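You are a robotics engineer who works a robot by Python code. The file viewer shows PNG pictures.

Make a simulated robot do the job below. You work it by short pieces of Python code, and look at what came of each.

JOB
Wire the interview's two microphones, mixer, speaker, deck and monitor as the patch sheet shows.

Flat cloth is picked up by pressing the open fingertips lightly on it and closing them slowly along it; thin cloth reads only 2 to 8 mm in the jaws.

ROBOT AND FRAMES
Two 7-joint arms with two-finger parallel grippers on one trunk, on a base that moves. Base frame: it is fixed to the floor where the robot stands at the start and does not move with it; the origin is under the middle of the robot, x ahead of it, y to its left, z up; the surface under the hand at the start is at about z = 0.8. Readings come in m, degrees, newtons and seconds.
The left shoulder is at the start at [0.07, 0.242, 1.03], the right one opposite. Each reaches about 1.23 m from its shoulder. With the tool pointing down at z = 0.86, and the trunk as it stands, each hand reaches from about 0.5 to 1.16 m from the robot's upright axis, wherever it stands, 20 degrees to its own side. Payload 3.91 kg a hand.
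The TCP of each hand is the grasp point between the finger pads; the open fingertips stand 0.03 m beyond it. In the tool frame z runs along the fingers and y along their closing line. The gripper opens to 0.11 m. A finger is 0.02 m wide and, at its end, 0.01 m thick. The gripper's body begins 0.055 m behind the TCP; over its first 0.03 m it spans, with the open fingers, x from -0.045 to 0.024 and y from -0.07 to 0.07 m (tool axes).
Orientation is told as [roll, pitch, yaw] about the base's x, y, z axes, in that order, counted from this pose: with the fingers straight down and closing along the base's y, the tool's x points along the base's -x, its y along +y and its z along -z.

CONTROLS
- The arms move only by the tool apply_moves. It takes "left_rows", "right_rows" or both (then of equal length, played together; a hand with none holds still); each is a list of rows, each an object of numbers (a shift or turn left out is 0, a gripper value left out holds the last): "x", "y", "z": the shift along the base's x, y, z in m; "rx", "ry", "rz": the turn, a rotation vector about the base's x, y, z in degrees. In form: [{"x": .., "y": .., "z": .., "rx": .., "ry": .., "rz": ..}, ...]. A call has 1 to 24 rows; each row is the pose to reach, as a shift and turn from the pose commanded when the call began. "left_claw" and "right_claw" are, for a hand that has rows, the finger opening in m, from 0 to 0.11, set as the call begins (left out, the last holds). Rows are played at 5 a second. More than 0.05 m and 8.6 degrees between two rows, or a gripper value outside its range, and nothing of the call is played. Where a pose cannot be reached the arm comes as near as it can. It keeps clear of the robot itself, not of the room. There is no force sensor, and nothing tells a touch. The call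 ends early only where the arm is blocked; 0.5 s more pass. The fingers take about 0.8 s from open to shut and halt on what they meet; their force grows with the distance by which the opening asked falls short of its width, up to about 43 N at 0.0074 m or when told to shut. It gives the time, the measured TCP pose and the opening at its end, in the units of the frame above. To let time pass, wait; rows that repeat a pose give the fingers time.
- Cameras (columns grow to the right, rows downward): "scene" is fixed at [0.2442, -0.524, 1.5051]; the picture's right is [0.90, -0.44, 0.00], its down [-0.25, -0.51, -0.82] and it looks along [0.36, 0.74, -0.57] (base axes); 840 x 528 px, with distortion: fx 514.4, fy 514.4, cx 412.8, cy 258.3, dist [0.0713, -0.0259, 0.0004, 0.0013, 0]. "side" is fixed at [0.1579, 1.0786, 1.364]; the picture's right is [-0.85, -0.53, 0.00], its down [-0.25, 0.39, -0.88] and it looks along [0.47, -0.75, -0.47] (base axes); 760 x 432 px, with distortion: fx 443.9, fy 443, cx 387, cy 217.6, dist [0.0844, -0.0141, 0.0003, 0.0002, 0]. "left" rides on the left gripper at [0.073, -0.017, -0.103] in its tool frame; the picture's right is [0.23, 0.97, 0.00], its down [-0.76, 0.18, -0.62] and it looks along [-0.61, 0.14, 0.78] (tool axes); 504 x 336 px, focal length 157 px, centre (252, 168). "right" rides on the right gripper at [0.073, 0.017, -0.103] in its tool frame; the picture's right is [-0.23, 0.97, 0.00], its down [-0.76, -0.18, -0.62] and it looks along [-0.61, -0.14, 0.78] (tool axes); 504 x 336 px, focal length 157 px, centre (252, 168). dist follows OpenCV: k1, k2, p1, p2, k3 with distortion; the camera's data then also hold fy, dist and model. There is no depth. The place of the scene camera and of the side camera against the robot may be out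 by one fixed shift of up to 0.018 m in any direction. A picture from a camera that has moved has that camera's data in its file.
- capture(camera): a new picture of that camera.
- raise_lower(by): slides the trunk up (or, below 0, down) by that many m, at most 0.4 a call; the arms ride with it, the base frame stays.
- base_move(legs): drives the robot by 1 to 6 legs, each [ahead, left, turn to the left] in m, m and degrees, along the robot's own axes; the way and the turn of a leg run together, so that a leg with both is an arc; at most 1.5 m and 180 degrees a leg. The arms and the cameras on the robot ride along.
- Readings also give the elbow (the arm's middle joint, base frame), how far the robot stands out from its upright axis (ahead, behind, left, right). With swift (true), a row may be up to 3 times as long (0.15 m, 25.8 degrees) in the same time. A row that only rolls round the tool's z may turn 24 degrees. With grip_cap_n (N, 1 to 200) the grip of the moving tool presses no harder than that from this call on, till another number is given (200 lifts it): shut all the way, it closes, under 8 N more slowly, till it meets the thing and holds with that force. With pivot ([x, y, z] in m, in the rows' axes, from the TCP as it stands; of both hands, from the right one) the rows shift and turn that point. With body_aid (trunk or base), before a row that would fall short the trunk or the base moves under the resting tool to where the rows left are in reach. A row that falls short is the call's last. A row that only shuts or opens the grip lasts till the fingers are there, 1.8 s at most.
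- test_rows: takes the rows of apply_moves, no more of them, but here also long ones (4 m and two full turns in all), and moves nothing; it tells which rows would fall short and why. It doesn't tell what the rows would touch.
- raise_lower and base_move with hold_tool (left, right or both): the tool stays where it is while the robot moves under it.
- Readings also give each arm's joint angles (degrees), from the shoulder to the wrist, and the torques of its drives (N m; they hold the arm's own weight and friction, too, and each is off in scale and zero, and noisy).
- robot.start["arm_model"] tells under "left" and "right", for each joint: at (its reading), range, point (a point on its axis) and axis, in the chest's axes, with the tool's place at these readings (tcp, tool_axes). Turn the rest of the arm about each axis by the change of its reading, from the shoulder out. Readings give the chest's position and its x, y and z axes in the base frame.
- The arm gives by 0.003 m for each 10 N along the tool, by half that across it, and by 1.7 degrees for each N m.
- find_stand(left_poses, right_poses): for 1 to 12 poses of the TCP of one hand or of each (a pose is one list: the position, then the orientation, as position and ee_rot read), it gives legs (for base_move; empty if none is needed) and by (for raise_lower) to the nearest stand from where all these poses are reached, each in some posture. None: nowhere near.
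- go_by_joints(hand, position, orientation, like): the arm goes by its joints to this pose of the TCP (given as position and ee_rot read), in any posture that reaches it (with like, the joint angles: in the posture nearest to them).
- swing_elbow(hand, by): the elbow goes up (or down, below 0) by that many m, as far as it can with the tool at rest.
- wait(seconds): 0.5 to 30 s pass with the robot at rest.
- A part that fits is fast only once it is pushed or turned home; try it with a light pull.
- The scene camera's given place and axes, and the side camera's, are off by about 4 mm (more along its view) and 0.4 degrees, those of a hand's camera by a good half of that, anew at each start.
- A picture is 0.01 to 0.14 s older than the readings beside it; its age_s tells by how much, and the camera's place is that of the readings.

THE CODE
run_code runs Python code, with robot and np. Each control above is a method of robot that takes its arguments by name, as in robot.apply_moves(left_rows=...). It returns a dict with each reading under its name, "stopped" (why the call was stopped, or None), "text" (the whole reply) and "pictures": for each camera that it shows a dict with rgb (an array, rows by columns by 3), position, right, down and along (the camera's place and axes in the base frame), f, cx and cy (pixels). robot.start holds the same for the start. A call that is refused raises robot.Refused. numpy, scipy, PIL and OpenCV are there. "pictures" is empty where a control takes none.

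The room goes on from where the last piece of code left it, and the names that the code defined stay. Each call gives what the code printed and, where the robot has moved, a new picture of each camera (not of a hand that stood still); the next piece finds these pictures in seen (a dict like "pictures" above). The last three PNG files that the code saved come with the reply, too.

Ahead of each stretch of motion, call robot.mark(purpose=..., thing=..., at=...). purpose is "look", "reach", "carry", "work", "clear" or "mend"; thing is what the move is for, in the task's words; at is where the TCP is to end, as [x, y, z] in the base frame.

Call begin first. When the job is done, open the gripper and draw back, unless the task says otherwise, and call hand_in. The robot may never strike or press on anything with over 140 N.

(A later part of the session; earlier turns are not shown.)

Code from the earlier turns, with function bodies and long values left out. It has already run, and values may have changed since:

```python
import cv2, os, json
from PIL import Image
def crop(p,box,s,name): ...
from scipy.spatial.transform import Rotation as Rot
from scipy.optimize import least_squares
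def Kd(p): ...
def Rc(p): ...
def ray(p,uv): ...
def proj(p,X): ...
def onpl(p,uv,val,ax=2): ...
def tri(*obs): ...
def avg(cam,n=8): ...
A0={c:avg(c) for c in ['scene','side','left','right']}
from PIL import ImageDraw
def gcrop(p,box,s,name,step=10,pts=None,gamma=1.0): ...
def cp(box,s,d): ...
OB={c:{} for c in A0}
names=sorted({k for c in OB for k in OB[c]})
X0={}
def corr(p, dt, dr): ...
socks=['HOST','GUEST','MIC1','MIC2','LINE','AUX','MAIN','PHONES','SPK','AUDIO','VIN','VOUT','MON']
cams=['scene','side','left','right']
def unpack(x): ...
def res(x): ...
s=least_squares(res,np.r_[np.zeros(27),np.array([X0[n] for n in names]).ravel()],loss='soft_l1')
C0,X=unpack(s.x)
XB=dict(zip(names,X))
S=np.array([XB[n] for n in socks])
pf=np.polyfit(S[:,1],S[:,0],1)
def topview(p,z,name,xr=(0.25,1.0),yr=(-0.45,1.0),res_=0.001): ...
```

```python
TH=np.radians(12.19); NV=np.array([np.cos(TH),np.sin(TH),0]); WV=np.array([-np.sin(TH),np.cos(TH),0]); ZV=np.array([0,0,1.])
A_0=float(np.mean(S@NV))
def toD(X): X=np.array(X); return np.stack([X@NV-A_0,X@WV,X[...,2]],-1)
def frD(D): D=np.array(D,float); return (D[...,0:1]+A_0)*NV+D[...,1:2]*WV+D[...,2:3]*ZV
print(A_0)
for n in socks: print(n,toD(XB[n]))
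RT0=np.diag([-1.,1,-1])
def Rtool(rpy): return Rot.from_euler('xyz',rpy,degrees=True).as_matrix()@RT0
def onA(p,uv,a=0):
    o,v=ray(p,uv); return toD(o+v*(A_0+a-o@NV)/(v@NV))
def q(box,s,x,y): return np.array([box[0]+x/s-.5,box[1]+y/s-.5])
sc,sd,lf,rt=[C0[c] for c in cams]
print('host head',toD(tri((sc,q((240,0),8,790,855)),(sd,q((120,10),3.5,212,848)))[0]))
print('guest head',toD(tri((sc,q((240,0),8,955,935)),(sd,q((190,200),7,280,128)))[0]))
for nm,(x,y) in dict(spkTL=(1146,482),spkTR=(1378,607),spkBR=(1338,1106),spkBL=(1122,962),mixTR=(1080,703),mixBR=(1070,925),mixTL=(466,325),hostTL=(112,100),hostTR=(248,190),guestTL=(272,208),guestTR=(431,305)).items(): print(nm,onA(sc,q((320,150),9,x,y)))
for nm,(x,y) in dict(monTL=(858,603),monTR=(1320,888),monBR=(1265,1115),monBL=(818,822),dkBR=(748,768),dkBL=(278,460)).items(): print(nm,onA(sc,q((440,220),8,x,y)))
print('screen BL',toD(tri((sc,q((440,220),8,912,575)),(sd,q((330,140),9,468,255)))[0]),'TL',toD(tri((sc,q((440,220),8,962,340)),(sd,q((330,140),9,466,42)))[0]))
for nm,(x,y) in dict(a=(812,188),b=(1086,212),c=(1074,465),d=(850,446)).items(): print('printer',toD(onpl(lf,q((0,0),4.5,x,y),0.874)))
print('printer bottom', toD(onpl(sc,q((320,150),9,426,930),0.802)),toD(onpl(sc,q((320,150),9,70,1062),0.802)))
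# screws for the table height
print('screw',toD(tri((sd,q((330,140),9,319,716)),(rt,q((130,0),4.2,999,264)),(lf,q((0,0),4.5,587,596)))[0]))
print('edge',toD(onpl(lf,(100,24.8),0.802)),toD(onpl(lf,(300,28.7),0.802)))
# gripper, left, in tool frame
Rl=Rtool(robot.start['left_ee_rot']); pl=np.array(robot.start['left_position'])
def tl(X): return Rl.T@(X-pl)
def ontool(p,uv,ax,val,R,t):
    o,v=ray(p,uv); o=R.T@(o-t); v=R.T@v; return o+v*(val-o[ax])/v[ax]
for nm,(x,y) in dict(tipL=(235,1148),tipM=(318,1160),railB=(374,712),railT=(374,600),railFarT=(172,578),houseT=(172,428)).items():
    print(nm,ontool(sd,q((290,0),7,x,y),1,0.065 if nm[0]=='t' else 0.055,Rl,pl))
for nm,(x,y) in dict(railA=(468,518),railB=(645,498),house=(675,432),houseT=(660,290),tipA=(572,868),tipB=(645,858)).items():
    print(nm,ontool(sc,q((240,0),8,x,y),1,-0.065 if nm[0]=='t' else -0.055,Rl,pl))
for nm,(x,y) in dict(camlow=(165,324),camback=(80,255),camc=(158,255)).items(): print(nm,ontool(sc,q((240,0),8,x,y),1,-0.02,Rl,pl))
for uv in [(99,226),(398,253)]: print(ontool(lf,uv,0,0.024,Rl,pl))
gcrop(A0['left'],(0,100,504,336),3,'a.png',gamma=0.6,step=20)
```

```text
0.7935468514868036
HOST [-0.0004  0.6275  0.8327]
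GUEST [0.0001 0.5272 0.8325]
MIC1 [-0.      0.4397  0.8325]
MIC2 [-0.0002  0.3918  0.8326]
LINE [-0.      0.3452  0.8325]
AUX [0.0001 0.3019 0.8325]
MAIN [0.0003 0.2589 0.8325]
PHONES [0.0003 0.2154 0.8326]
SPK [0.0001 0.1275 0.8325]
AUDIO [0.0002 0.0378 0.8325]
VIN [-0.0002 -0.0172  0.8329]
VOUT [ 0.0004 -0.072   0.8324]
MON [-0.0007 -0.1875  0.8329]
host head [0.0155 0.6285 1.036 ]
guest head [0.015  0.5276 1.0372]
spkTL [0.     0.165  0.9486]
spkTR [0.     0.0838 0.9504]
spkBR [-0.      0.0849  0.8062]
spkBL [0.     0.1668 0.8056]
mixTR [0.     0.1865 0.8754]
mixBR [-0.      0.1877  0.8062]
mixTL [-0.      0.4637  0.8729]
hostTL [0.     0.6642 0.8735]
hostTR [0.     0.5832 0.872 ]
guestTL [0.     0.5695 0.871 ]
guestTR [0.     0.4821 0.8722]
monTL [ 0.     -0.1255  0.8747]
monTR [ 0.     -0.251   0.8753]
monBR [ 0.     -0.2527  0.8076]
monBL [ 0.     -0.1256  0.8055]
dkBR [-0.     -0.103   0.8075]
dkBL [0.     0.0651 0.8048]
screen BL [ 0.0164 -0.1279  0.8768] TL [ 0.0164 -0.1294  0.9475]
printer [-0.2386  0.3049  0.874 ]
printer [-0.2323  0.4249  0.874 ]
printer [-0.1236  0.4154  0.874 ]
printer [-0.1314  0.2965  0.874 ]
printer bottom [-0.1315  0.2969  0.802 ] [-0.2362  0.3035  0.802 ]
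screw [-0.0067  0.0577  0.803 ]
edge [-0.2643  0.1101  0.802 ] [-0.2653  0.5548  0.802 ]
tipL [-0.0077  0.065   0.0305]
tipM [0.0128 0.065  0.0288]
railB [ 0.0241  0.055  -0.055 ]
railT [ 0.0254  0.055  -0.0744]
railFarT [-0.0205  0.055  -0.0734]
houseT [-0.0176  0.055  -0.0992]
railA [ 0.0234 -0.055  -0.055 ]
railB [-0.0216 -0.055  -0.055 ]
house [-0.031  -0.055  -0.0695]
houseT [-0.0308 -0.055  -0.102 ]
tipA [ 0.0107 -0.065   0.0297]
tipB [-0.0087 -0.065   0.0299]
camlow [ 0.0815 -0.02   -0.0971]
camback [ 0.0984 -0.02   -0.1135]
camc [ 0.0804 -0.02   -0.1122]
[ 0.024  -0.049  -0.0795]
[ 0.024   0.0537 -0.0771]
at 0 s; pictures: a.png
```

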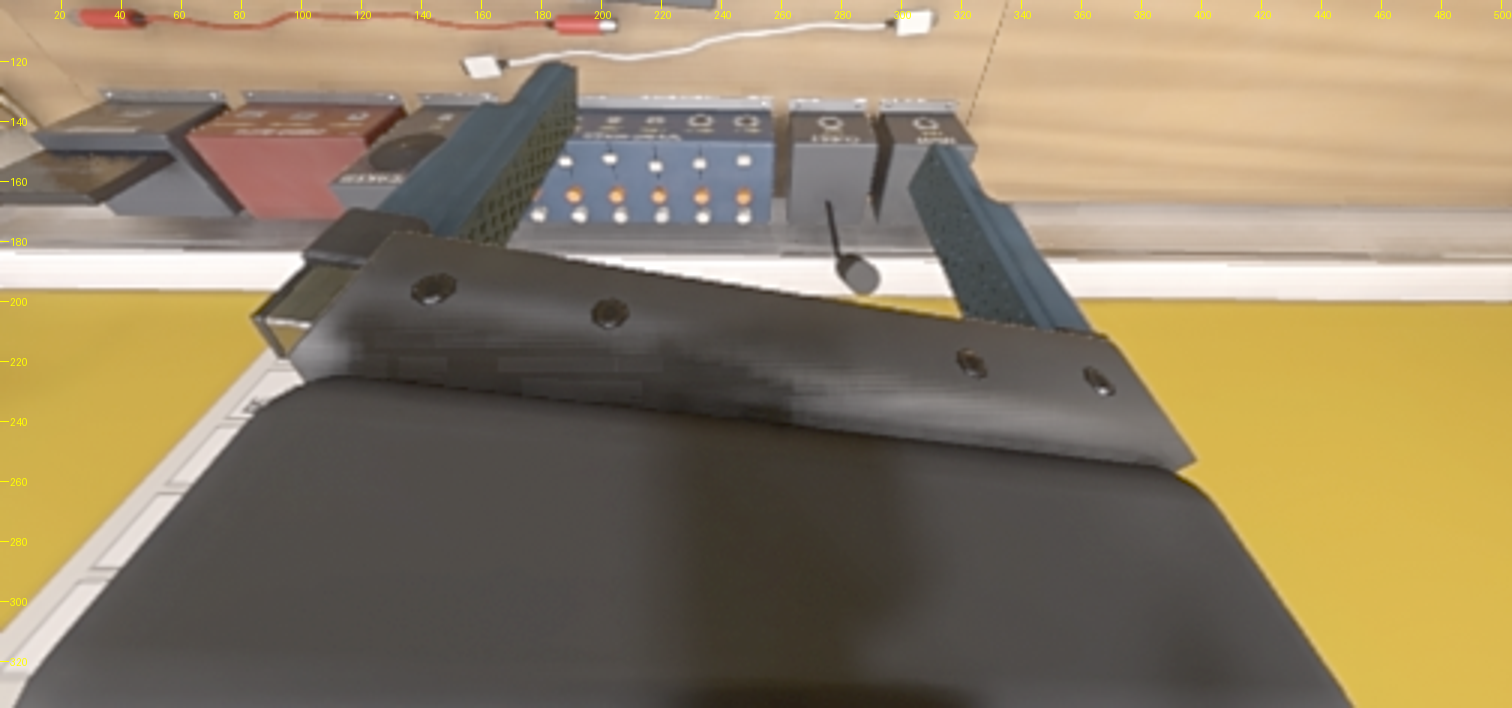

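```python
def topD(p,z,ar,br,res_=0.0002,name=None,st=0.01,gamma=1.0,pts=None):
    As=np.arange(ar[1],ar[0],-res_); Bs=np.arange(br[1],br[0],-res_)
    G=frD(np.stack(list(np.meshgrid(As,Bs,indexing='ij'))+[np.full((len(As),len(Bs)),z)],-1))
    uv=proj(p,G.reshape(-1,3)).reshape(len(As),len(Bs),2).astype(np.float32)
    uv[((G-p['position'])@np.array(p['along']))<0.01]=-10
    rgb=p['rgb'] if gamma==1 else (255*(p['rgb']/255.)**gamma).astype(np.uint8)
    im=Image.fromarray(cv2.remap(rgb,uv[...,0],uv[...,1],cv2.INTER_CUBIC)); d=ImageDraw.Draw(im)
    for x in np.arange(np.ceil(ar[0]/st)*st,ar[1],st):
        d.text((2,(ar[1]-x)/res_-5),'%.0f'%(x*1000),fill=(255,255,0))
        for y in np.arange(np.ceil(br[0]/st)*st,br[1],st):
            a,b=(br[1]-y)/res_,(ar[1]-x)/res_; d.ellipse([a-1,b-1,a+1,b+1],fill=(0,255,255))
    for y in np.arange(np.ceil(br[0]/st)*st,br[1],st): d.text(((br[1]-y)/res_-8,2),'%.0f'%(y*1000),fill=(255,255,0))
    if name: im.save(name)
    return im
def stack(ims,name,horiz=False):
    if horiz:
        W=sum(i.width for i in ims);H=max(i.height for i in ims)
    else: W=max(i.width for i in ims);H=sum(i.height for i in ims)
    o=Image.new('RGB',(W,H));k=0
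    for i in ims:
        o.paste(i,(k,0) if horiz else (0,k)); k+=i.width if horiz else i.height
    if name:o.save(name)
    return o
stack([topD(lf,0.811,(-0.24,-0.01),(0.08,0.34),0.0003,st=0.02),topD(sc,0.811,(-0.24,-0.01),(0.08,0.34),0.0003,st=0.02)],'a.png',True)
stack([topD(rt,0.811,(-0.24,-0.04),(-0.39,-0.11),0.0003,st=0.02),topD(sc,0.811,(-0.24,-0.04),(-0.39,-0.11),0.0003,st=0.02)],'b.png',True)
def Rof(head,tilt,roll=0): return Rtool([roll,-tilt,head+np.degrees(TH)])
def rpy(R): return Rot.from_matrix(R@RT0).as_euler('xyz',degrees=True)
def pose(G,head,tilt,g=0.022,roll=0):
    R=Rof(head,tilt,roll); return frD(G)-R[:,2]*g,R
CMD={h:(np.array(robot.start[h+'_position']),Rtool(robot.start[h+'_ee_rot'])) for h in('left','right')}
def row(h,P):
    d=P[0]-CMD[h][0]; rv=np.degrees(Rot.from_matrix(P[1]@CMD[h][1].T).as_rotvec())
    return dict(x=float(d[0]),y=float(d[1]),z=float(d[2]),rx=float(rv[0]),ry=float(rv[1]),rz=float(rv[2]))
L=[pose((-0.085,0.285,0.87),90,15),pose((-0.085,0.285,0.812),90,15),pose((-0.085,0.33,0.93),80,15),pose((-0.07,0.6275,0.90),0,15),pose((-0.02,0.6275,0.8325),0,15)]
Rr=[pose((-0.09,-0.16,0.87),-90,15),pose((-0.09,-0.16,0.812),-90,15),pose((-0.09,-0.08,0.93),-80,15),pose((-0.07,0.38,0.90),0,15),pose((-0.02,0.44,0.8325),0,15)]
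r=robot.test_rows(left_rows=[row('left',P) for P in L],right_rows=[row('right',P) for P in Rr]); print(r)
```

```text
{'stopped': None, 'text': 'right hand would fall short: row 4, 5 (row 4: joint 2 at its end (1 is at the shoulder); short by 0.006 m and 1.0 degrees; no clear posture reaches the last pose from here; it does with the base 0.071 m ahead and 0.071 to the left; it does with the tool turned by [28.0, 6.0, 8.0] degrees about the base axes; with body_aid the robot looks for a place from which the rows are in reach)', 'right hand would fall short': 'row 4, 5 (row 4: joint 2 at its end (1 is at the shoulder); short by 0.006 m and 1.0 degrees; no clear posture reaches the last pose from here; it does with the base 0.071 m ahead and 0.071 to the left; it does with the tool turned by [28.0, 6.0, 8.0] degrees about the base axes; with body_aid the robot looks for a place from which the rows are in reach)', 'pictures': {}}
at 0 s; pictures: scene, side, a.png, b.png
```

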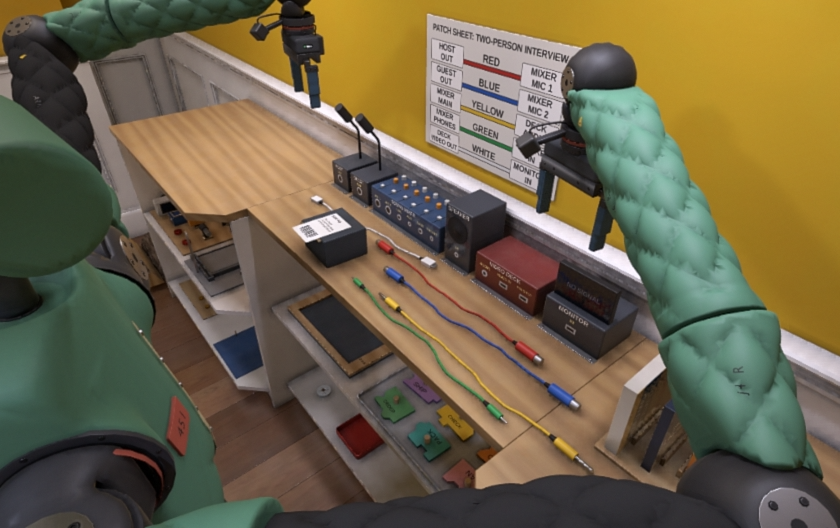

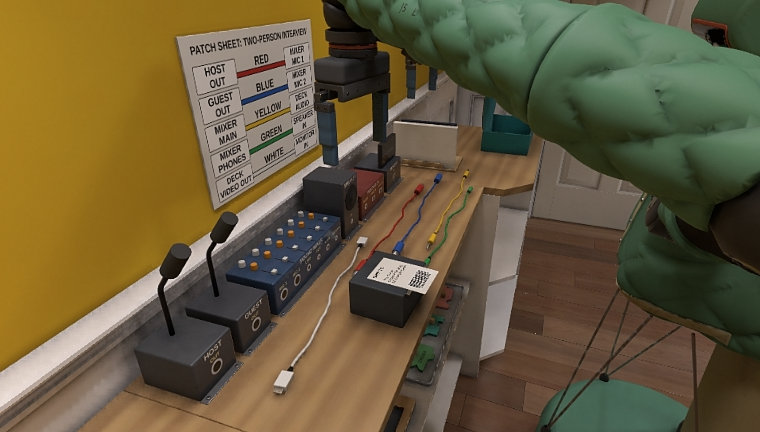

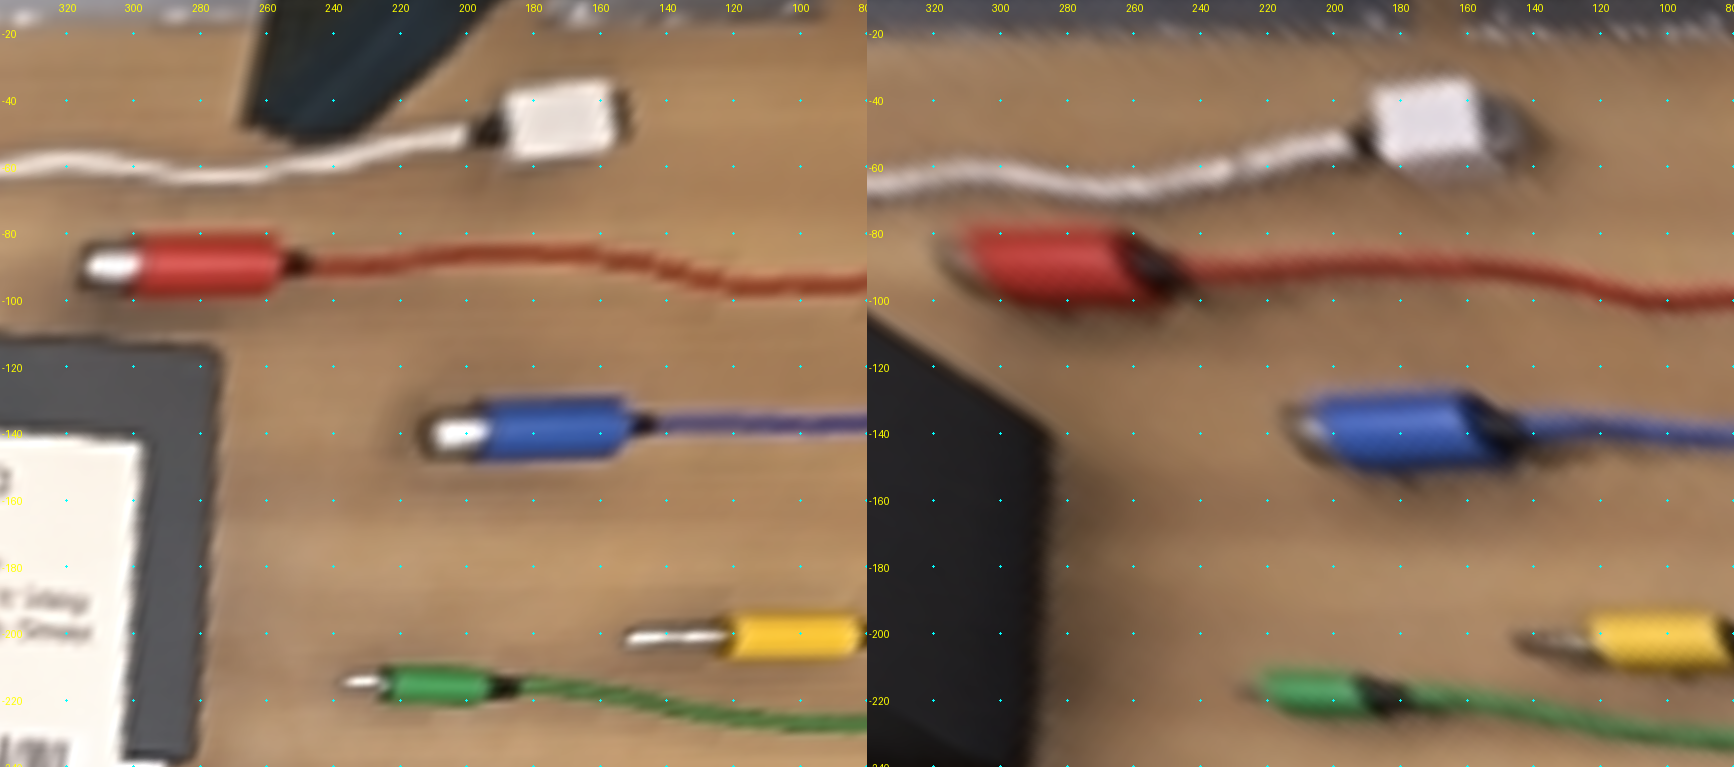

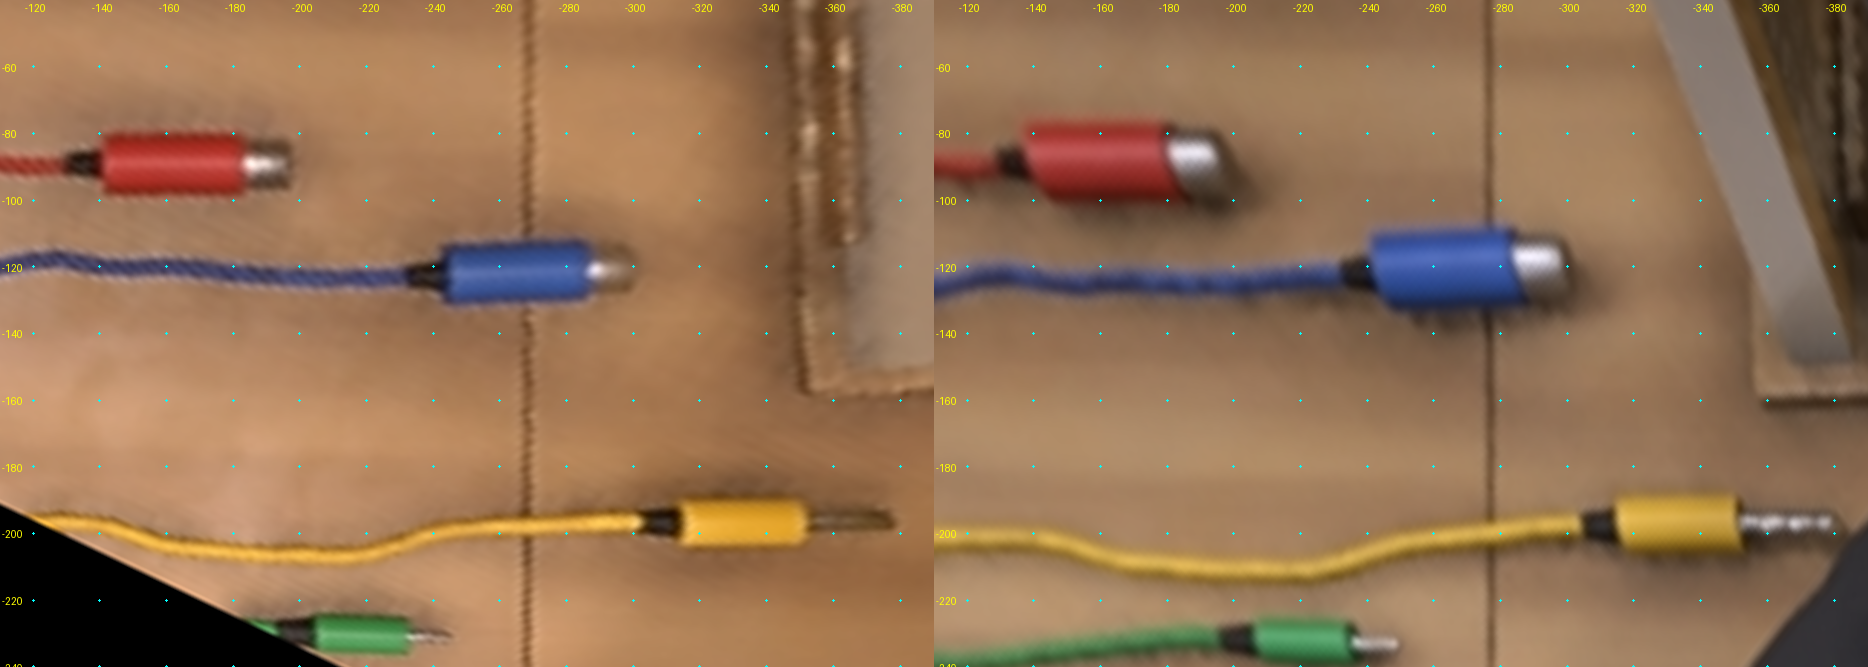

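```python
SB={n:toD(XB[n]) for n in socks}
def sp(n,t,back=0.02): return pose((-back,SB[n][1],0.8325),0,t)
Lall=[pose((-0.089,0.277,0.812),90,15),sp('HOST',15),pose((-0.139,0.173,0.812),90,15),sp('GUEST',15),pose((-0.08,0.17,0.81),90,15),sp('VOUT',15),pose((-0.2,0.10,0.81),90,20),sp('MAIN',20),pose((-0.215,0.208,0.81),90,22),sp('PHONES',22)]
Rall=[pose((-0.089,-0.162,0.812),-90,15),sp('MIC1',15),pose((-0.121,-0.265,0.812),-90,15),sp('MIC2',15),pose((-0.046,0.175,0.81),-85,15),sp('MON',15),pose((-0.197,-0.333,0.81),-90,20),sp('AUDIO',20),pose((-0.231,-0.218,0.81),-90,22),sp('SPK',22)]
f=lambda P:[float(v) for v in np.r_[P[0],rpy(P[1])]]
print(robot.find_stand(left_poses=[f(P) for P in Lall],right_poses=[f(P) for P in Rall])['text'])
def eq(P,dx,dy,dth,dz=0):
    Rz=Rot.from_euler('z',-dth,degrees=True).as_matrix(); return Rz@(P[0]-np.array([dx,dy,dz])),Rz@P[1]
for st in [(0,0.2,0,0),(-0.04,0.2,12,0),(-0.04,0.2,12,0.1),(0,0.15,12,0),(0,0.1,12,0)]:
    print(st)
    for h,Ps in(('left',Lall),('right',Rall)):
        for k in (0,4,6):
            Q=Ps[k:k+4] if k!=4 else Ps[4:6]
            r=robot.test_rows(**{h+'_rows':[row(h,eq(P,*st)) for P in Q]}); print('   ',h,k,r['text'][:200])
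```

```text
legs: [[0.075, 0.15, 0.0]]
by: 0.0
(0, 0.2, 0, 0)
    left 0 left hand would fall short: row 3 (row 3: joint 2, 7 at its end (1 is at the shoulder); short by 0.041 m and 8.0 degrees; another posture of the arm reaches the last pose; with body_aid the robot look
    left 4 left hand would fall short: row 1, 2 (row 1: joint 1, 2, 7 at its end (1 is at the shoulder); short by 0.02 m and 4.0 degrees; another posture of the arm reaches the last pose; with body_aid the robot
    left 6 left hand would fall short: row 1, 2, 3, 4 (row 1: joint 2, 7 at its end (1 is at the shoulder); short by 0.101 m and 16.0 degrees; another posture of the arm reaches the last pose; with body_aid the 
    right 0 every row is in reach
    right 4 every row is in reach
    right 6 every row is in reach
(-0.04, 0.2, 12, 0)
    left 0 left hand would fall short: row 1, 2, 3, 4 (row 1: joint 1, 2 at its end (1 is at the shoulder); short by 0.056 m and 8.0 degrees; another posture of the arm reaches the last pose; with body_aid the r
    left 4 left hand would fall short: row 1, 2 (row 1: joint 1, 2 at its end (1 is at the shoulder); short by 0.151 m and 19.0 degrees; another posture of the arm reaches the last pose; with body_aid the robot 
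    left 6 left hand would fall short: row 1, 2, 3, 4 (row 1: joint 1, 2 at its end (1 is at the shoulder); short by 0.204 m and 25.0 degrees; another posture of the arm reaches the last pose; with body_aid the 
    right 0 every row is in reach
    right 4 every row is in reach
    right 6 every row is in reach
(-0.04, 0.2, 12, 0.1)
    left 0 left hand would fall short: row 1, 2, 3, 4 (row 1: joint 1, 2 at its end (1 is at the shoulder); short by 0.094 m and 13.0 degrees; another posture of the arm reaches the last pose; with body_aid the 
    left 4 left hand would fall short: row 1, 2 (row 1: joint 1, 2 at its end (1 is at the shoulder); short by 0.184 m and 22.0 degrees; another posture of the arm reaches the last pose; with body_aid the robot 
    left 6 left hand would fall short: row 1, 2, 3, 4 (row 1: joint 1, 2 at its end (1 is at the shoulder); short by 0.236 m and 27.0 degrees; another posture of the arm reaches the last pose; with body_aid the 
    right 0 every row is in reach
    right 4 every row is in reach
    right 6 every row is in reach
(0, 0.15, 12, 0)
    left 0 left hand would fall short: row 3, 4 (row 3: joint 1, 2 at its end (1 is at the shoulder); short by 0.086 m and 16.0 degrees; another posture of the arm reaches the last pose; with body_aid the robot 
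    left 4 left hand would fall short: row 1, 2 (row 1: joint 1, 2 at its end (1 is at the shoulder); short by 0.093 m and 13.0 degrees; another posture of the arm reaches the last pose; with body_aid the robot 
    left 6 left hand would fall short: row 1, 2, 3, 4 (row 1: joint 1, 2 at its end (1 is at the shoulder); short by 0.15 m and 19.0 degrees; another posture of the arm reaches the last pose; with body_aid the r
    right 0 every row is in reach
    right 4 every row is in reach
    right 6 every row is in reach
(0, 0.1, 12, 0)
    left 0 left hand would fall short: row 3, 4 (row 3: joint 1, 2 at its end (1 is at the shoulder); short by 0.04 m and 7.0 degrees; another posture of the arm reaches the last pose; with body_aid the robot lo
    left 4 left hand would fall short: row 1, 2 (row 1: joint 1, 2 at its end (1 is at the shoulder); short by 0.054 m and 8.0 degrees; another posture of the arm reaches the last pose; with body_aid the robot l
    left 6 left hand would fall short: row 1, 2, 3, 4 (row 1: joint 1, 2 at its end (1 is at the shoulder); short by 0.108 m and 15.0 degrees; another posture of the arm reaches the last pose; with body_aid the 
    right 0 every row is in reach
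    right 4 every row is in reach
    right 6 every row is in reach
at 0 s; pictures: scene, side
```

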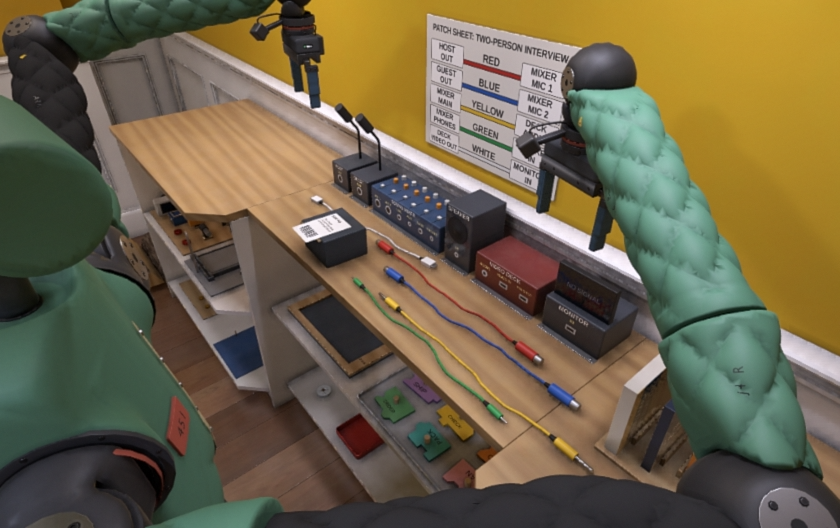

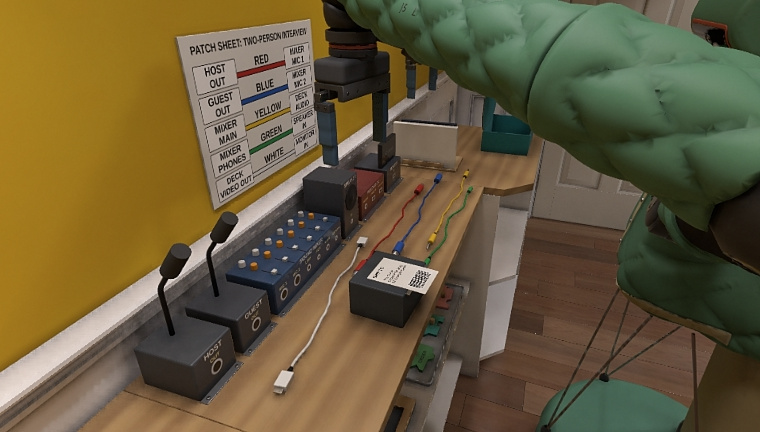

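```python
AM=robot.start['arm_model']
def rot(ax,deg):
    ax=np.array(ax,float); ax/=np.linalg.norm(ax); return cv2.Rodrigues(ax*np.radians(deg))[0]
def fk(h,qq):
    m=AM[h]; R=np.eye(3); t=np.zeros(3); pts=[];axs=[]
    for i in range(7):
        p=np.array(m['point'][i]); a=np.array(m['axis'][i]); pts.append(R@p+t); axs.append(R@a)
        Ri=rot(a,qq[i]-m['at'][i]); t=R@(p-Ri@p)+t; R=R@Ri
    return R@np.array(m['tcp'])+t, R@np.array(m['tool_axes']).T, np.array(pts),np.array(axs)
CH0=(np.array(robot.start['chest position']),np.array(robot.start['chest axes']).T)
def chest(dx,dy,dth,dz=0):
    Rz=rot([0,0,1],dth); return Rz@CH0[0]+np.array([dx,dy,dz]),Rz@CH0[1]
def ik(h,P,q0,ch,qref=None,it=60):
    p=ch[1].T@(P[0]-ch[0]); R=ch[1].T@P[1]; qq=np.array(q0,float); rg=np.array(AM[h]['range'])
    for k in range(it):
        t,Rt,pts,axs=fk(h,qq); e=np.r_[p-t,0.3*Rot.from_matrix(R@Rt.T).as_rotvec()]
        J=np.vstack([np.cross(axs,t-pts).T,0.3*axs.T]); Ji=J.T@np.linalg.inv(J@J.T+1e-4*np.eye(6))
        dq=np.degrees(Ji@e)
        if qref is not None and k<it-8: dq+=(np.eye(7)-Ji@J)@(np.array(qref)-qq)*0.3
        dq*=min(1,15/max(1e-9,abs(dq).max())); qq=np.clip(qq+dq,rg[:,0]+1,rg[:,1]-1)
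    return qq,np.linalg.norm(e),ch[0]+ch[1]@pts[3]
np.set_printoptions(precision=3)
for h in('left','right'):
    t,R,pts,axs=fk(h,np.zeros(7)); print(h,t,R,axs)
for st in [(0.0,0.2,0,0),(0.075,0.15,0,0),(0.0,0.2,0,0.12)]:
    ch=chest(*st); print(st)
    for h,Ps,refs in(('left',Lall,[[70,30,60,90,80,-90,0],[70,30,60,90,-100,90,0]]),('right',Rall,[[70,30,-60,90,-80,90,-90]])):
      for ref in refs:
        print(h,ref)
        for P in Ps:
            qq,e,el=ik(h,P,ref,ch,ref); print('  ',np.round(qq),round(e,3),toD(el))
```

```text
left [ 0.072  0.243 -1.228] [[-1.    -0.     0.008]
 [ 0.     1.     0.003]
 [-0.008  0.003 -1.   ]] [[ 0.    -1.    -0.003]
 [ 1.     0.     0.008]
 [-0.008 -0.003  1.   ]
 [ 0.    -1.    -0.003]
 [-0.008 -0.003  1.   ]
 [-0.    -1.    -0.003]
 [-0.008 -0.003  1.   ]]
right [ 0.072 -0.242 -1.23 ] [[-1.     0.     0.008]
 [-0.     1.     0.003]
 [-0.008  0.003 -1.   ]] [[ 0.    -1.    -0.003]
 [-1.     0.    -0.008]
 [ 0.008  0.003 -1.   ]
 [ 0.    -1.    -0.003]
 [ 0.008  0.003 -1.   ]
 [-0.    -1.    -0.003]
 [ 0.008  0.003 -1.   ]]
(0.0, 0.2, 0, 0)
left [70, 30, 60, 90, 80, -90, 0]
   [  35.  -22.   15.  122.  -79. -114.   45.] 0.195 [-0.359  0.16   0.638]
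   [  15.   55.   10.  119.   58. -114.   30.] 0.008 [-0.425  0.828  0.741]
   [  29.  -22.    1.  122.  -83. -114.   52.] 0.244 [-0.408  0.163  0.607]
   [  25.   54.   -5.  122.   59. -114.   42.] 0.011 [-0.376  0.806  0.751]
   [  33.  -22.    6.  116.  -78. -114.   56.] 0.231 [-0.373  0.158  0.63 ]
   [  54.    1.  -44.   98.   30. -114.   66.] 0.077 [-0.196  0.301  0.729]
   [  20.  -22.  -13.  121.  -89. -114.   58.] 0.255 [-0.474  0.168  0.575]
   [  46.   36.  -34.  123.   47. -114.   62.] 0.046 [-0.234  0.63   0.728]
   [  20.  -22.   -8.  130.  -92. -114.   47.] 0.212 [-0.477  0.172  0.572]
   [  46.   30.  -35.  122.   41. -114.   61.] 0.059 [-0.225  0.579  0.71 ]
left [70, 30, 60, 90, -100, 90, 0]
   [  71.   47.  -68.  121. -100.  114.   -8.] 0.027 [-0.186  0.7    0.906]
   [  28.   24.   25.  120. -162.  114.  171.] 0.165 [-0.326  0.59   0.617]
   [ 75.  36. -75. 121. -96. 114.   5.] 0.018 [-0.137  0.609  0.918]
   [  31.   18.   16.  125. -163.  114.  171.] 0.197 [-0.308  0.521  0.607]
   [ 75.  36. -73. 114. -99. 114.  -2.] 0.022 [-0.135  0.602  0.913]
   [  36.  -22.   -6.  101.  -47. -114.    5.] 0.252 [-0.36   0.149  0.646]
   [ 81.  26. -84. 120. -90. 114.  17.] 0.012 [-0.104  0.516  0.955]
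   [  32.   -1.   -7.  128. -163.  114.  171.] 0.278 [-0.328  0.332  0.589]
   [ 81.  38. -84. 130. -89. 114.  15.] 0.018 [-0.133  0.62   0.961]
   [  31.   -5.   -9.  129. -163.  114.  171.] 0.293 [-0.345  0.295  0.586]
right [70, 30, -60, 90, -80, 90, -90]
   [  74.   43.  -71.  112. -108.  113.  -40.] 0.0 [-0.411 -0.479  0.925]
   [  86.   -9.  -85.   84. -109.   92. -100.] 0.0 [-0.193 -0.045  0.998]
   [  71.   54.  -68.  114. -109.  111.  -48.] 0.0 [-0.494 -0.532  0.931]
   [  86.   -4.  -85.   89. -109.   93. -101.] 0.0 [-0.195 -0.092  0.992]
   [  80.   11.  -80.   98. -105.  113.  -24.] 0.0 [-0.229 -0.232  0.939]
   [  76.   49.  -71.  108. -107.   90. -136.] 0.0 [-0.448 -0.509  0.946]
   [  68.   64.  -66.  121. -112.  111.  -51.] 0.0 [-0.585 -0.57   0.943]
   [  80.   31.  -78.  111. -114.   91. -115.] 0.0 [-0.322 -0.4    0.951]
   [  75.   57.  -75.  130. -108.  114.  -34.] 0.009 [-0.516 -0.546  0.951]
   [  81.   23.  -81.  110. -116.   92. -108.] 0.0 [-0.275 -0.336  0.96 ]
(0.075, 0.15, 0, 0)
left [70, 30, 60, 90, 80, -90, 0]
   [  33.  -22.   17.  132.  -83. -114.   35.] 0.183 [-0.311  0.1    0.626]
   [  -0.   56.   27.  123.   62. -114.   25.] 0.008 [-0.44   0.79   0.736]
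   [  25.  -22.   -0.  133.  -88. -114.   43.] 0.233 [-0.375  0.104  0.589]
   [   9.   57.   13.  128.   63. -114.   38.] 0.005 [-0.395  0.784  0.75 ]
   [  29.  -22.    6.  126.  -83. -114.   46.] 0.224 [-0.338  0.099  0.61 ]
   [  57.   12.  -51.  111.   45. -114.   80.] 0.084 [-0.111  0.327  0.741]
   [  14.  -22.  -17.  132.  -94. -114.   50.] 0.236 [-0.461  0.113  0.556]
   [  42.   46.  -32.  133.   55. -114.   67.] 0.029 [-0.215  0.657  0.754]
   [  15.  -22.   -9.  141.  -95. -114.   39.] 0.195 [-0.449  0.114  0.558]
   [  44.   41.  -36.  132.   50. -114.   69.] 0.041 [-0.191  0.614  0.741]
left [70, 30, 60, 90, -100, 90, 0]
   [ 66.  55. -64. 131. -98. 114.  -6.] 0.03 [-0.174  0.702  0.902]
   [  24.   27.   35.  125. -159.  114.  170.] 0.19 [-0.291  0.55   0.608]
   [ 73.  44. -74. 132. -93. 114.   9.] 0.019 [-0.104  0.607  0.915]
   [  27.   21.   26.  131. -163.  114.  171.] 0.217 [-0.273  0.495  0.598]
   [ 73.  43. -72. 125. -96. 114.   2.] 0.022 [-0.103  0.604  0.912]
   [  16.  -22.  -21.  131. -163.  114.  171.] 0.372 [-0.489  0.117  0.549]
   [ 80.  32. -83. 132. -87. 114.  24.] 0.011 [-0.054  0.503  0.949]
   [  29.    2.   -3.  138. -163.  114.  171.] 0.288 [-0.28   0.303  0.574]
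   [ 79.  45. -82. 141. -87. 114.  20.] 0.022 [-0.099  0.612  0.952]
   [  28.   -1.   -7.  138. -163.  114.  171.] 0.298 [-0.295  0.274  0.569]
right [70, 30, -60, 90, -80, 90, -90]
   [  75.   42.  -74.  120. -104.  114.  -28.] 0.002 [-0.335 -0.534  0.927]
   [  86.  -15.  -86.   85. -109.   94.  -94.] 0.0 [-0.134 -0.056  1.001]
   [  70.   53.  -68.  124. -106.  114.  -37.] 0.0 [-0.429 -0.594  0.922]
   [  86.  -10.  -85.   90. -109.   95.  -93.] 0.0 [-0.131 -0.104  0.994]
   [  80.    6.  -81.  102. -102.  114.  -14.] 0.0 [-0.154 -0.254  0.939]
   [  75.   48.  -71.  118. -108.   93. -126.] 0.0 [-0.382 -0.57   0.939]
   [  67.   64.  -67.  132. -109.  114.  -40.] 0.001 [-0.522 -0.634  0.939]
   [  80.   27.  -79.  118. -115.   95. -105.] 0.0 [-0.236 -0.434  0.949]
   [  79.   54.  -81.  138. -102.  114.  -20.] 0.011 [-0.424 -0.599  0.966]
   [  82.   18.  -82.  115. -117.   95.  -99.] 0.0 [-0.19 -0.36  0.96]
(0.0, 0.2, 0, 0.12)
left [70, 30, 60, 90, 80, -90, 0]
   [  23.  -22.   12.  120.  -61. -114.   60.] 0.125 [-0.451  0.179  0.698]
   [   8.   39.   16.  117.   40. -114.   16.] 0.006 [-0.465  0.733  0.742]
   [  16.  -22.   -1.  120.  -64. -114.   69.] 0.163 [-0.504  0.182  0.679]
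   [  13.   38.    4.  121.   40. -114.   27.] 0.011 [-0.433  0.717  0.744]
   [  22.  -22.    3.  113.  -60. -114.   71.] 0.148 [-0.457  0.175  0.698]
   [  40.   -3.  -38.   96.   13. -114.   54.] 0.037 [-0.281  0.288  0.757]
   [   9.  -22.  -14.  119.  -70. -114.   75.] 0.175 [-0.566  0.188  0.663]
   [  27.   23.  -22.  122.   23. -114.   43.] 0.033 [-0.341  0.554  0.713]
   [   7.  -22.   -8.  128.  -72. -114.   65.] 0.143 [-0.582  0.195  0.658]
   [  27.   19.  -24.  120.   17. -114.   43.] 0.032 [-0.337  0.513  0.705]
left [70, 30, 60, 90, -100, 90, 0]
   [  53.   44.  -61.  119. -116.  114.  -13.] 0.027 [-0.228  0.691  0.913]
   [  17.   20.   26.  118. -163.  114.  171.] 0.075 [-0.416  0.574  0.677]
   [  60.   35.  -71.  119. -111.  114.   -0.] 0.022 [-0.178  0.608  0.922]
   [  96.  -22.  105.  143. -163.   74.   74.] 0.571 [-0.165  0.144  1.186]
   [  59.   34.  -68.  112. -114.  114.   -8.] 0.025 [-0.176  0.596  0.915]
   [  27.  -22.  -11.   98.  -34. -114.   16.] 0.156 [-0.427  0.161  0.719]
   [  68.   26.  -83.  118. -105.  114.   13.] 0.018 [-0.135  0.521  0.958]
   [ 148.  -10.  146.  138. -148.   10.   -6.] 0.473 [-0.346  0.283  1.59 ]
   [  66.   38.  -83.  128. -105.  114.   11.] 0.024 [-0.166  0.625  0.965]
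   [ 151.  -17.  146.  140. -151.   12.    6.] 0.525 [-0.387  0.228  1.595]
right [70, 30, -60, 90, -80, 90, -90]
   [  66.   43.  -74.  110. -117.  106.  -41.] 0.0 [-0.429 -0.473  0.985]
   [  79.   -9.  -91.   82. -116.   87. -100.] 0.0 [-0.202 -0.044  1.048]
   [  63.   53.  -71.  112. -117.  103.  -48.] 0.0 [-0.509 -0.527  1.002]
   [  78.   -4.  -90.   87. -116.   87. -100.] 0.0 [-0.204 -0.092  1.042]
   [  71.   11.  -82.   96. -115.  109.  -26.] 0.0 [-0.249 -0.228  0.978]
   [  69.   49.  -76.  107. -114.   82. -136.] 0.0 [-0.46  -0.507  1.024]
   [  60.   63.  -71.  119. -120.  103.  -50.] 0.0 [-0.595 -0.564  1.022]
   [  73.   31.  -83.  110. -122.   85. -115.] 0.0 [-0.337 -0.399  1.014]
   [  59.   56.  -73.  127. -121.  111.  -36.] 0.0 [-0.537 -0.535  0.989]
   [  75.   23.  -86.  108. -125.   86. -108.] 0.0 [-0.289 -0.336  1.017]
at 0 s; pictures: none, as the robot has not moved
```

```python
ref=[70,30,-80,100,-108,95,-60]
st=(0.0,0.19,0,0.12); ch=chest(*st)
for P in Lall:
    qq,e,el=ik('left',P,ref,ch,ref); print('  ',np.round(qq),round(e,3),toD(el))
q0=np.array(robot.start['left_joint angles'])
for G,hd in [((-0.089,0.277,0.95),90),((-0.14,0.32,1.0),90),((-0.16,0.40,1.05),60)]:
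    P=pose(G,hd,15); q1,e,el=ik('left',P,ref,ch,[70,40,-95,110,-108,95,-20]); print(G,np.round(q1),e,toD(el))
    T0=ch[0]+ch[1]@fk('left',q0)[0]
    for s_ in np.linspace(0,1,9):
        t,R,pts,axs=fk('left',q0+(q1-q0)*s_); T=ch[0]+ch[1]@t
        u=(P[0]-T0)/np.linalg.norm(P[0]-T0); dev=np.linalg.norm((T-T0)-u*((T-T0)@u))
        print('    tcp',toD(T),'wrist',toD(ch[0]+ch[1]@pts[5]),'elb',toD(ch[0]+ch[1]@pts[3]),round(dev,2))
```

```text
[  67.   49.  -78.  119. -108.  107.  -10.] 0.0 [-0.206  0.709  1.005]
   [  69.   88.  -81.  117. -107.   68. -136.] 0.0 [-0.467  0.924  1.135]
   [  66.   38.  -79.  120. -108.  111.    1.] 0.0 [-0.164  0.616  0.976]
   [  69.   80.  -80.  120. -111.   73. -125.] 0.0 [-0.404  0.897  1.11 ]
   [  68.   37.  -78.  112. -109.  110.   -5.] 0.0 [-0.158  0.609  0.983]
   [  78.   18.  -87.   97. -116.   91.  -89.] 0.0 [-0.103  0.428  1.042]
   [  70.   28.  -85.  119. -103.  114.   13.] 0.001 [-0.132  0.523  0.98 ]
   [  74.   54.  -85.  122. -122.   85.  -99.] 0.0 [-0.218  0.743  1.057]
   [  69.   39.  -86.  128. -104.  114.   11.] 0.002 [-0.162  0.626  0.995]
   [  75.   49.  -87.  121. -124.   86.  -95.] 0.0 [-0.192  0.707  1.054]
(-0.089, 0.277, 0.95) [ 86.  50. -84. 121. -93. 108.  -7.] 6.58702245531478e-16 [-0.186  0.712  1.125]
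    tcp [-0.133  0.631  1.294] wrist [-0.134  0.631  1.485] elb [-0.543  0.895  1.369] 0.0
    tcp [-0.02   0.673  1.254] wrist [-0.124  0.675  1.413] elb [-0.542  0.923  1.293] 0.13
    tcp [0.065 0.665 1.255] wrist [-0.105  0.682  1.339] elb [-0.521  0.934  1.219] 0.2
    tcp [0.097 0.586 1.273] wrist [-0.081  0.652  1.273] elb [-0.481  0.928  1.155] 0.23
    tcp [0.064 0.452 1.268] wrist [-0.057  0.591  1.221] elb [-0.427  0.908  1.106] 0.21
    tcp [-0.018  0.319  1.208] wrist [-0.042  0.506  1.188] elb [-0.365  0.873  1.077] 0.17
    tcp [-0.099  0.242  1.1  ] wrist [-0.042  0.41   1.169] elb [-0.299  0.827  1.071] 0.12
    tcp [-0.124  0.238  0.998] wrist [-0.058  0.312  1.161] elb [-0.238  0.773  1.087] 0.06
    tcp [-0.089  0.271  0.971] wrist [-0.089  0.222  1.155] elb [-0.186  0.712  1.125] 0.0
(-0.14, 0.32, 1.0) [ 89.  56. -82. 129. -87. 111.  -5.] 5.446662588283877e-16 [-0.218  0.756  1.15 ]
    tcp [-0.133  0.631  1.294] wrist [-0.134  0.631  1.485] elb [-0.543  0.895  1.369] 0.0
    tcp [-0.027  0.665  1.261] wrist [-0.132  0.668  1.42 ] elb [-0.546  0.922  1.299] 0.12
    tcp [0.049 0.649 1.275] wrist [-0.122  0.671  1.355] elb [-0.529  0.934  1.231] 0.18
    tcp [0.069 0.568 1.304] wrist [-0.106  0.642  1.298] elb [-0.495  0.932  1.172] 0.21
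    tcp [0.02  0.442 1.306] wrist [-0.092  0.587  1.255] elb [-0.446  0.916  1.127] 0.2
    tcp [-0.072  0.324  1.249] wrist [-0.084  0.512  1.228] elb [-0.388  0.889  1.101] 0.18
    tcp [-0.155  0.264  1.144] wrist [-0.089  0.428  1.214] elb [-0.327  0.852  1.096] 0.13
    tcp [-0.177  0.273  1.046] wrist [-0.108  0.342  1.208] elb [-0.268  0.807  1.112] 0.06
    tcp [-0.14   0.314  1.021] wrist [-0.14   0.265  1.205] elb [-0.218  0.756  1.15 ] 0.0
(-0.16, 0.4, 1.05) [ 92.  68. -77. 136. -89. 111. -41.] 5.900428541161252e-16 [-0.297  0.833  1.165]
    tcp [-0.133  0.631  1.294] wrist [-0.134  0.631  1.485] elb [-0.543  0.895  1.369] 0.0
    tcp [-0.035  0.66   1.276] wrist [-0.142  0.659  1.433] elb [-0.553  0.919  1.311] 0.1
    tcp [0.03  0.644 1.307] wrist [-0.144  0.662  1.381] elb [-0.546  0.933  1.254] 0.16
    tcp [0.035 0.568 1.348] wrist [-0.14   0.642  1.335] elb [-0.523  0.936  1.203] 0.19
    tcp [-0.025  0.455  1.35 ] wrist [-0.136  0.6    1.3  ] elb [-0.487  0.93   1.163] 0.2
    tcp [-0.117  0.356  1.287] wrist [-0.136  0.544  1.276] elb [-0.442  0.915  1.137] 0.19
    tcp [-0.187  0.316  1.179] wrist [-0.143  0.48   1.263] elb [-0.392  0.893  1.129] 0.14
    tcp [-0.198  0.341  1.086] wrist [-0.161  0.414  1.258] elb [-0.342  0.865  1.138] 0.06
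    tcp [-0.163  0.395  1.071] wrist [-0.188  0.353  1.255] elb [-0.297  0.833  1.165] 0.0
at 0 s; pictures: none, as the robot has not moved
```

```python
print('sheet TL',toD(tri((sc,(427.5,14)),(sd,(176.5,37)))[0]),'BL',toD(tri((sc,(426.5,141.5)),(sd,(214,209.5)))[0]))
st=(-0.03,0.19,0,0.12); ch=chest(*st)
for G,hd,j3 in [((-0.14,0.32,1.0),90,-95),((-0.18,0.33,1.0),90,-95),((-0.18,0.33,1.0),90,-75),((-0.18,0.36,1.0),75,-85),((-0.2,0.36,1.0),60,-85),((-0.18,0.36,0.98),90,-85),((-0.2,0.40,0.98),90,-85)]:
    P=pose(G,hd,15); q1,e,el=ik('left',P,ref,ch,[70,40,j3,110,-108,95,-20])
    T0=ch[0]+ch[1]@fk('left',q0)[0]; u=(P[0]-T0)/np.linalg.norm(P[0]-T0); D=[];Am=[];Z=[]
    for s_ in np.linspace(0,1,41):
        t,R,pts,axs=fk('left',q0+(q1-q0)*s_); T=ch[0]+ch[1]@t; R=ch[1]@R
        D.append(np.linalg.norm((T-T0)-u*((T-T0)@u)))
        K=toD(np.array([T+R@np.array(k) for k in [(0,0.065,0.03),(0,-0.065,0.03),(0.1,-0.017,-0.11),(-0.045,0,-0.08)]])); Am.append(K[:,0].max()); Z.append(K[:,2].min())
    print(G,hd,np.round(q1),round(e,4),toD(el),'dev',round(max(D),3),'amax',round(max(Am),3),'z there',round(Z[np.argmax(Am)],3),'zmin',round(min(Z),3))
for k in (0,4,6):
    Q=Rall[k:k+4] if k!=4 else Rall[4:6]
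    print(robot.test_rows(right_rows=[row('right',eq(P,*st)) for P in Q])['text'][:200])
for h,Ps in(('left',Lall),('right',Rall)):
  for P in Ps:
    qq,e,el=ik(h,P,ref,ch,ref); print('  ',np.round(qq),round(e,3),toD(el))
```

```text
sheet TL [0.146 0.416 1.274] BL [0.148 0.415 0.974]
(-0.14, 0.32, 1.0) 90 [ 89.  55. -82. 125. -88. 111.  -8.] 0.0 [-0.239  0.753  1.149] dev 0.214 amax 0.096 z there 1.214 zmin 0.978
(-0.18, 0.33, 1.0) 90 [ 89.  57. -82. 130. -87. 111.  -4.] 0.0 [-0.252  0.768  1.15 ] dev 0.207 amax 0.085 z there 1.215 zmin 0.979
(-0.18, 0.33, 1.0) 90 [ 83.  56. -75. 130. -88. 114.  -4.] 0.0038 [-0.249  0.763  1.119] dev 0.208 amax 0.085 z there 1.22 zmin 0.978
(-0.18, 0.36, 1.0) 75 [ 84.  61. -76. 133. -92. 113. -22.] 0.0 [-0.277  0.795  1.128] dev 0.201 amax 0.075 z there 1.232 zmin 0.981
(-0.2, 0.36, 1.0) 60 [ 84.  62. -76. 137. -94. 111. -35.] 0.0 [-0.287  0.804  1.13 ] dev 0.199 amax 0.067 z there 1.238 zmin 0.985
(-0.18, 0.36, 0.98) 90 [ 83.  60. -77. 131. -90. 112.  -7.] 0.0 [-0.275  0.792  1.12 ] dev 0.204 amax 0.081 z there 1.22 zmin 0.96
(-0.2, 0.4, 0.98) 90 [ 82.  66. -76. 135. -90. 112. -10.] 0.0 [-0.314  0.829  1.124] dev 0.199 amax 0.071 z there 1.229 zmin 0.961
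every row is in reach
every row is in reach
every row is in reach
   [  67.   48.  -78.  115. -109.  107.  -12.] 0.0 [-0.227  0.703  1.006]
   [  69.   85.  -80.  113. -107.   69. -136.] 0.0 [-0.471  0.921  1.125]
   [  67.   37.  -78.  116. -108.  111.   -2.] 0.0 [-0.189  0.615  0.979]
   [  70.   78.  -80.  117. -111.   74. -126.] 0.0 [-0.411  0.892  1.103]
   [  68.   36.  -78.  108. -109.  109.   -8.] 0.0 [-0.182  0.604  0.987]
   [  78.   17.  -87.   93. -116.   89.  -92.] 0.0 [-0.131  0.425  1.045]
   [  70.   27.  -84.  115. -104.  114.    9.] 0.001 [-0.16   0.526  0.982]
   [  75.   52.  -85.  118. -121.   84. -101.] 0.0 [-0.238  0.737  1.057]
   [  69.   39.  -85.  125. -105.  114.    8.] 0.002 [-0.189  0.628  0.996]
   [  76.   48.  -87.  117. -124.   85.  -98.] 0.0 [-0.213  0.702  1.055]
   [  71.   41.  -80.  105. -114.  102.  -41.] 0.0 [-0.435 -0.469  1.017]
   [  79.  -11.  -90.   77. -116.   86. -104.] 0.0 [-0.233 -0.035  1.049]
   [  70.   51.  -79.  108. -114.   99.  -48.] 0.0 [-0.511 -0.524  1.034]
   [  79.   -6.  -90.   82. -116.   86. -104.] 0.0 [-0.234 -0.083  1.048]
   [  73.    9.  -83.   91. -114.  107.  -28.] 0.0 [-0.272 -0.219  0.992]
   [  75.   47.  -83.  102. -111.   78. -136.] 0.0 [-0.465 -0.5    1.053]
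   [  69.   61.  -81.  115. -118.   99.  -49.] 0.0 [-0.593 -0.564  1.052]
   [  78.   30.  -89.  105. -119.   80. -115.] 0.0 [-0.348 -0.392  1.052]
   [  68.   54.  -82.  123. -118.  107.  -35.] 0.0 [-0.536 -0.535  1.027]
   [  79.   22.  -91.  104. -122.   81. -108.] 0.0 [-0.305 -0.328  1.054]
at 0 s; pictures: scene, side
```

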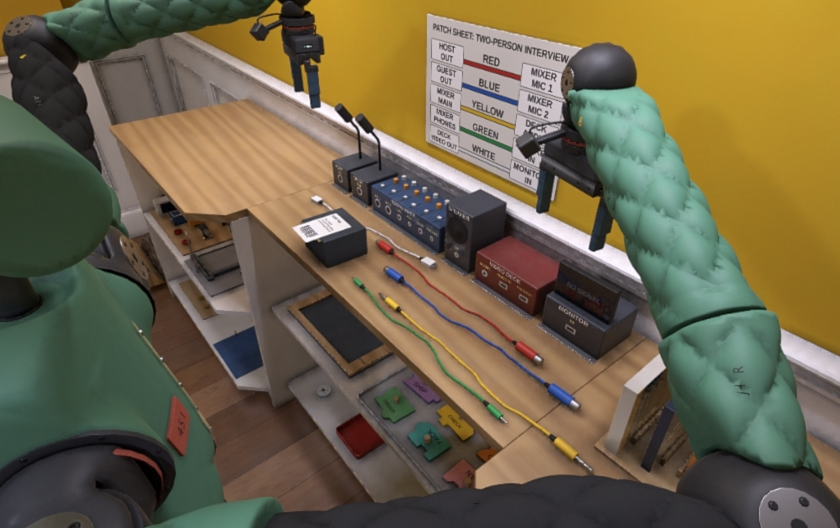

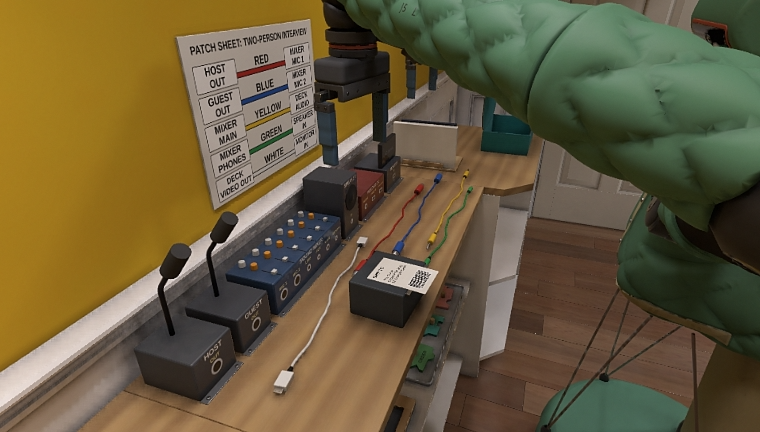

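```python
np.set_printoptions(precision=4)
robot.mark(purpose='reach',thing='red cable plugs (stand in front of the mixer)',at=[float(v) for v in np.array(robot.start['left_position'])+[-0.05,0.19,0.14]])
r1=robot.raise_lower(by=0.14); print(r1['text'])
r2=robot.base_move(legs=[[-0.05,0.19,0]]); print(r2['text']); print(r2.keys())
```

```text
t: 2.3
left_position: [0.5224, 0.5702, 1.3082]
left_ee_rot: [-0.1, 0.1, 0.0]
left_gripper_width: 0.1098
left_joint angles: [13.5, 113.0, 8.9, 112.4, 119.9, -101.1, 24.5]
left_joint torques: [13.77, 36.88, 15.84, -8.37, 0.15, 0.19, 0.26]
left_elbow: [0.0571, 0.7389, 1.3874]
right_position: [0.7409, -0.0336, 1.2523]
right_ee_rot: [0.0, 0.2, -0.1]
right_gripper_width: 0.11
right_joint angles: [95.2, 26.9, -65.9, 97.2, -81.7, 115.4, -106.9]
right_joint torques: [45.61, -6.47, 29.73, 3.34, 0.55, -1.25, -0.05]
right_elbow: [0.567, -0.4568, 1.2308]
trunk travel left (down, up): [-0.615, 0.325]
robot x, y, heading: [0.0018, -0.0013, -0.1]
stands out: [0.797, 0.27, 0.837, 0.545]
chest position: [0.0089, 0.0037, 1.1684]
chest axes: [[1.0, 0.0, -0.0079], [0.0, 1.0, -0.0033], [0.0079, 0.0033, 1.0]]
t: 6.2
left_position: [0.5056, 0.6251, 1.3079]
left_ee_rot: [-0.1, 0.1, 0.1]
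left_gripper_width: 0.1098
left_joint angles: [13.5, 113.0, 8.9, 112.4, 119.9, -101.1, 24.5]
left_joint torques: [13.37, 36.37, 15.81, -8.41, 0.14, 0.34, 0.13]
left_elbow: [0.0393, 0.7938, 1.3867]
right_position: [0.7243, 0.0201, 1.2529]
right_ee_rot: [0.0, 0.1, 0.0]
right_gripper_width: 0.11
right_joint angles: [95.2, 26.9, -65.9, 97.2, -81.6, 115.4, -106.9]
right_joint torques: [45.31, -5.36, 29.13, 2.16, 0.72, -0.99, 0.01]
right_elbow: [0.5491, -0.4013, 1.229]
trunk travel left (down, up): [-0.614, 0.326]
robot x, y, heading: [-0.013, 0.0551, 0.2]
stands out: [0.797, 0.27, 0.837, 0.545]
chest position: [-0.0053, 0.0603, 1.1686]
chest axes: [[1.0, 0.0013, -0.0077], [-0.0014, 1.0, -0.0032], [0.0077, 0.0032, 1.0]]
stopped in leg 1: the robot was blocked (the scanner: something stands in the base's way); the commanded pose is now the measured one
dict_keys(['stopped', 'text', 't', 'left_position', 'left_ee_rot', 'left_gripper_width', 'left_joint angles', 'left_joint torques', 'left_elbow', 'right_position', 'right_ee_rot', 'right_gripper_width', 'right_joint angles', 'right_joint torques', 'right_elbow', 'trunk travel left (down, up)', 'robot x, y, heading', 'stands out', 'chest position', 'chest axes', 'stopped in leg 1', 'pictures'])
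at 6 s; pictures: scene, right, left, side
```

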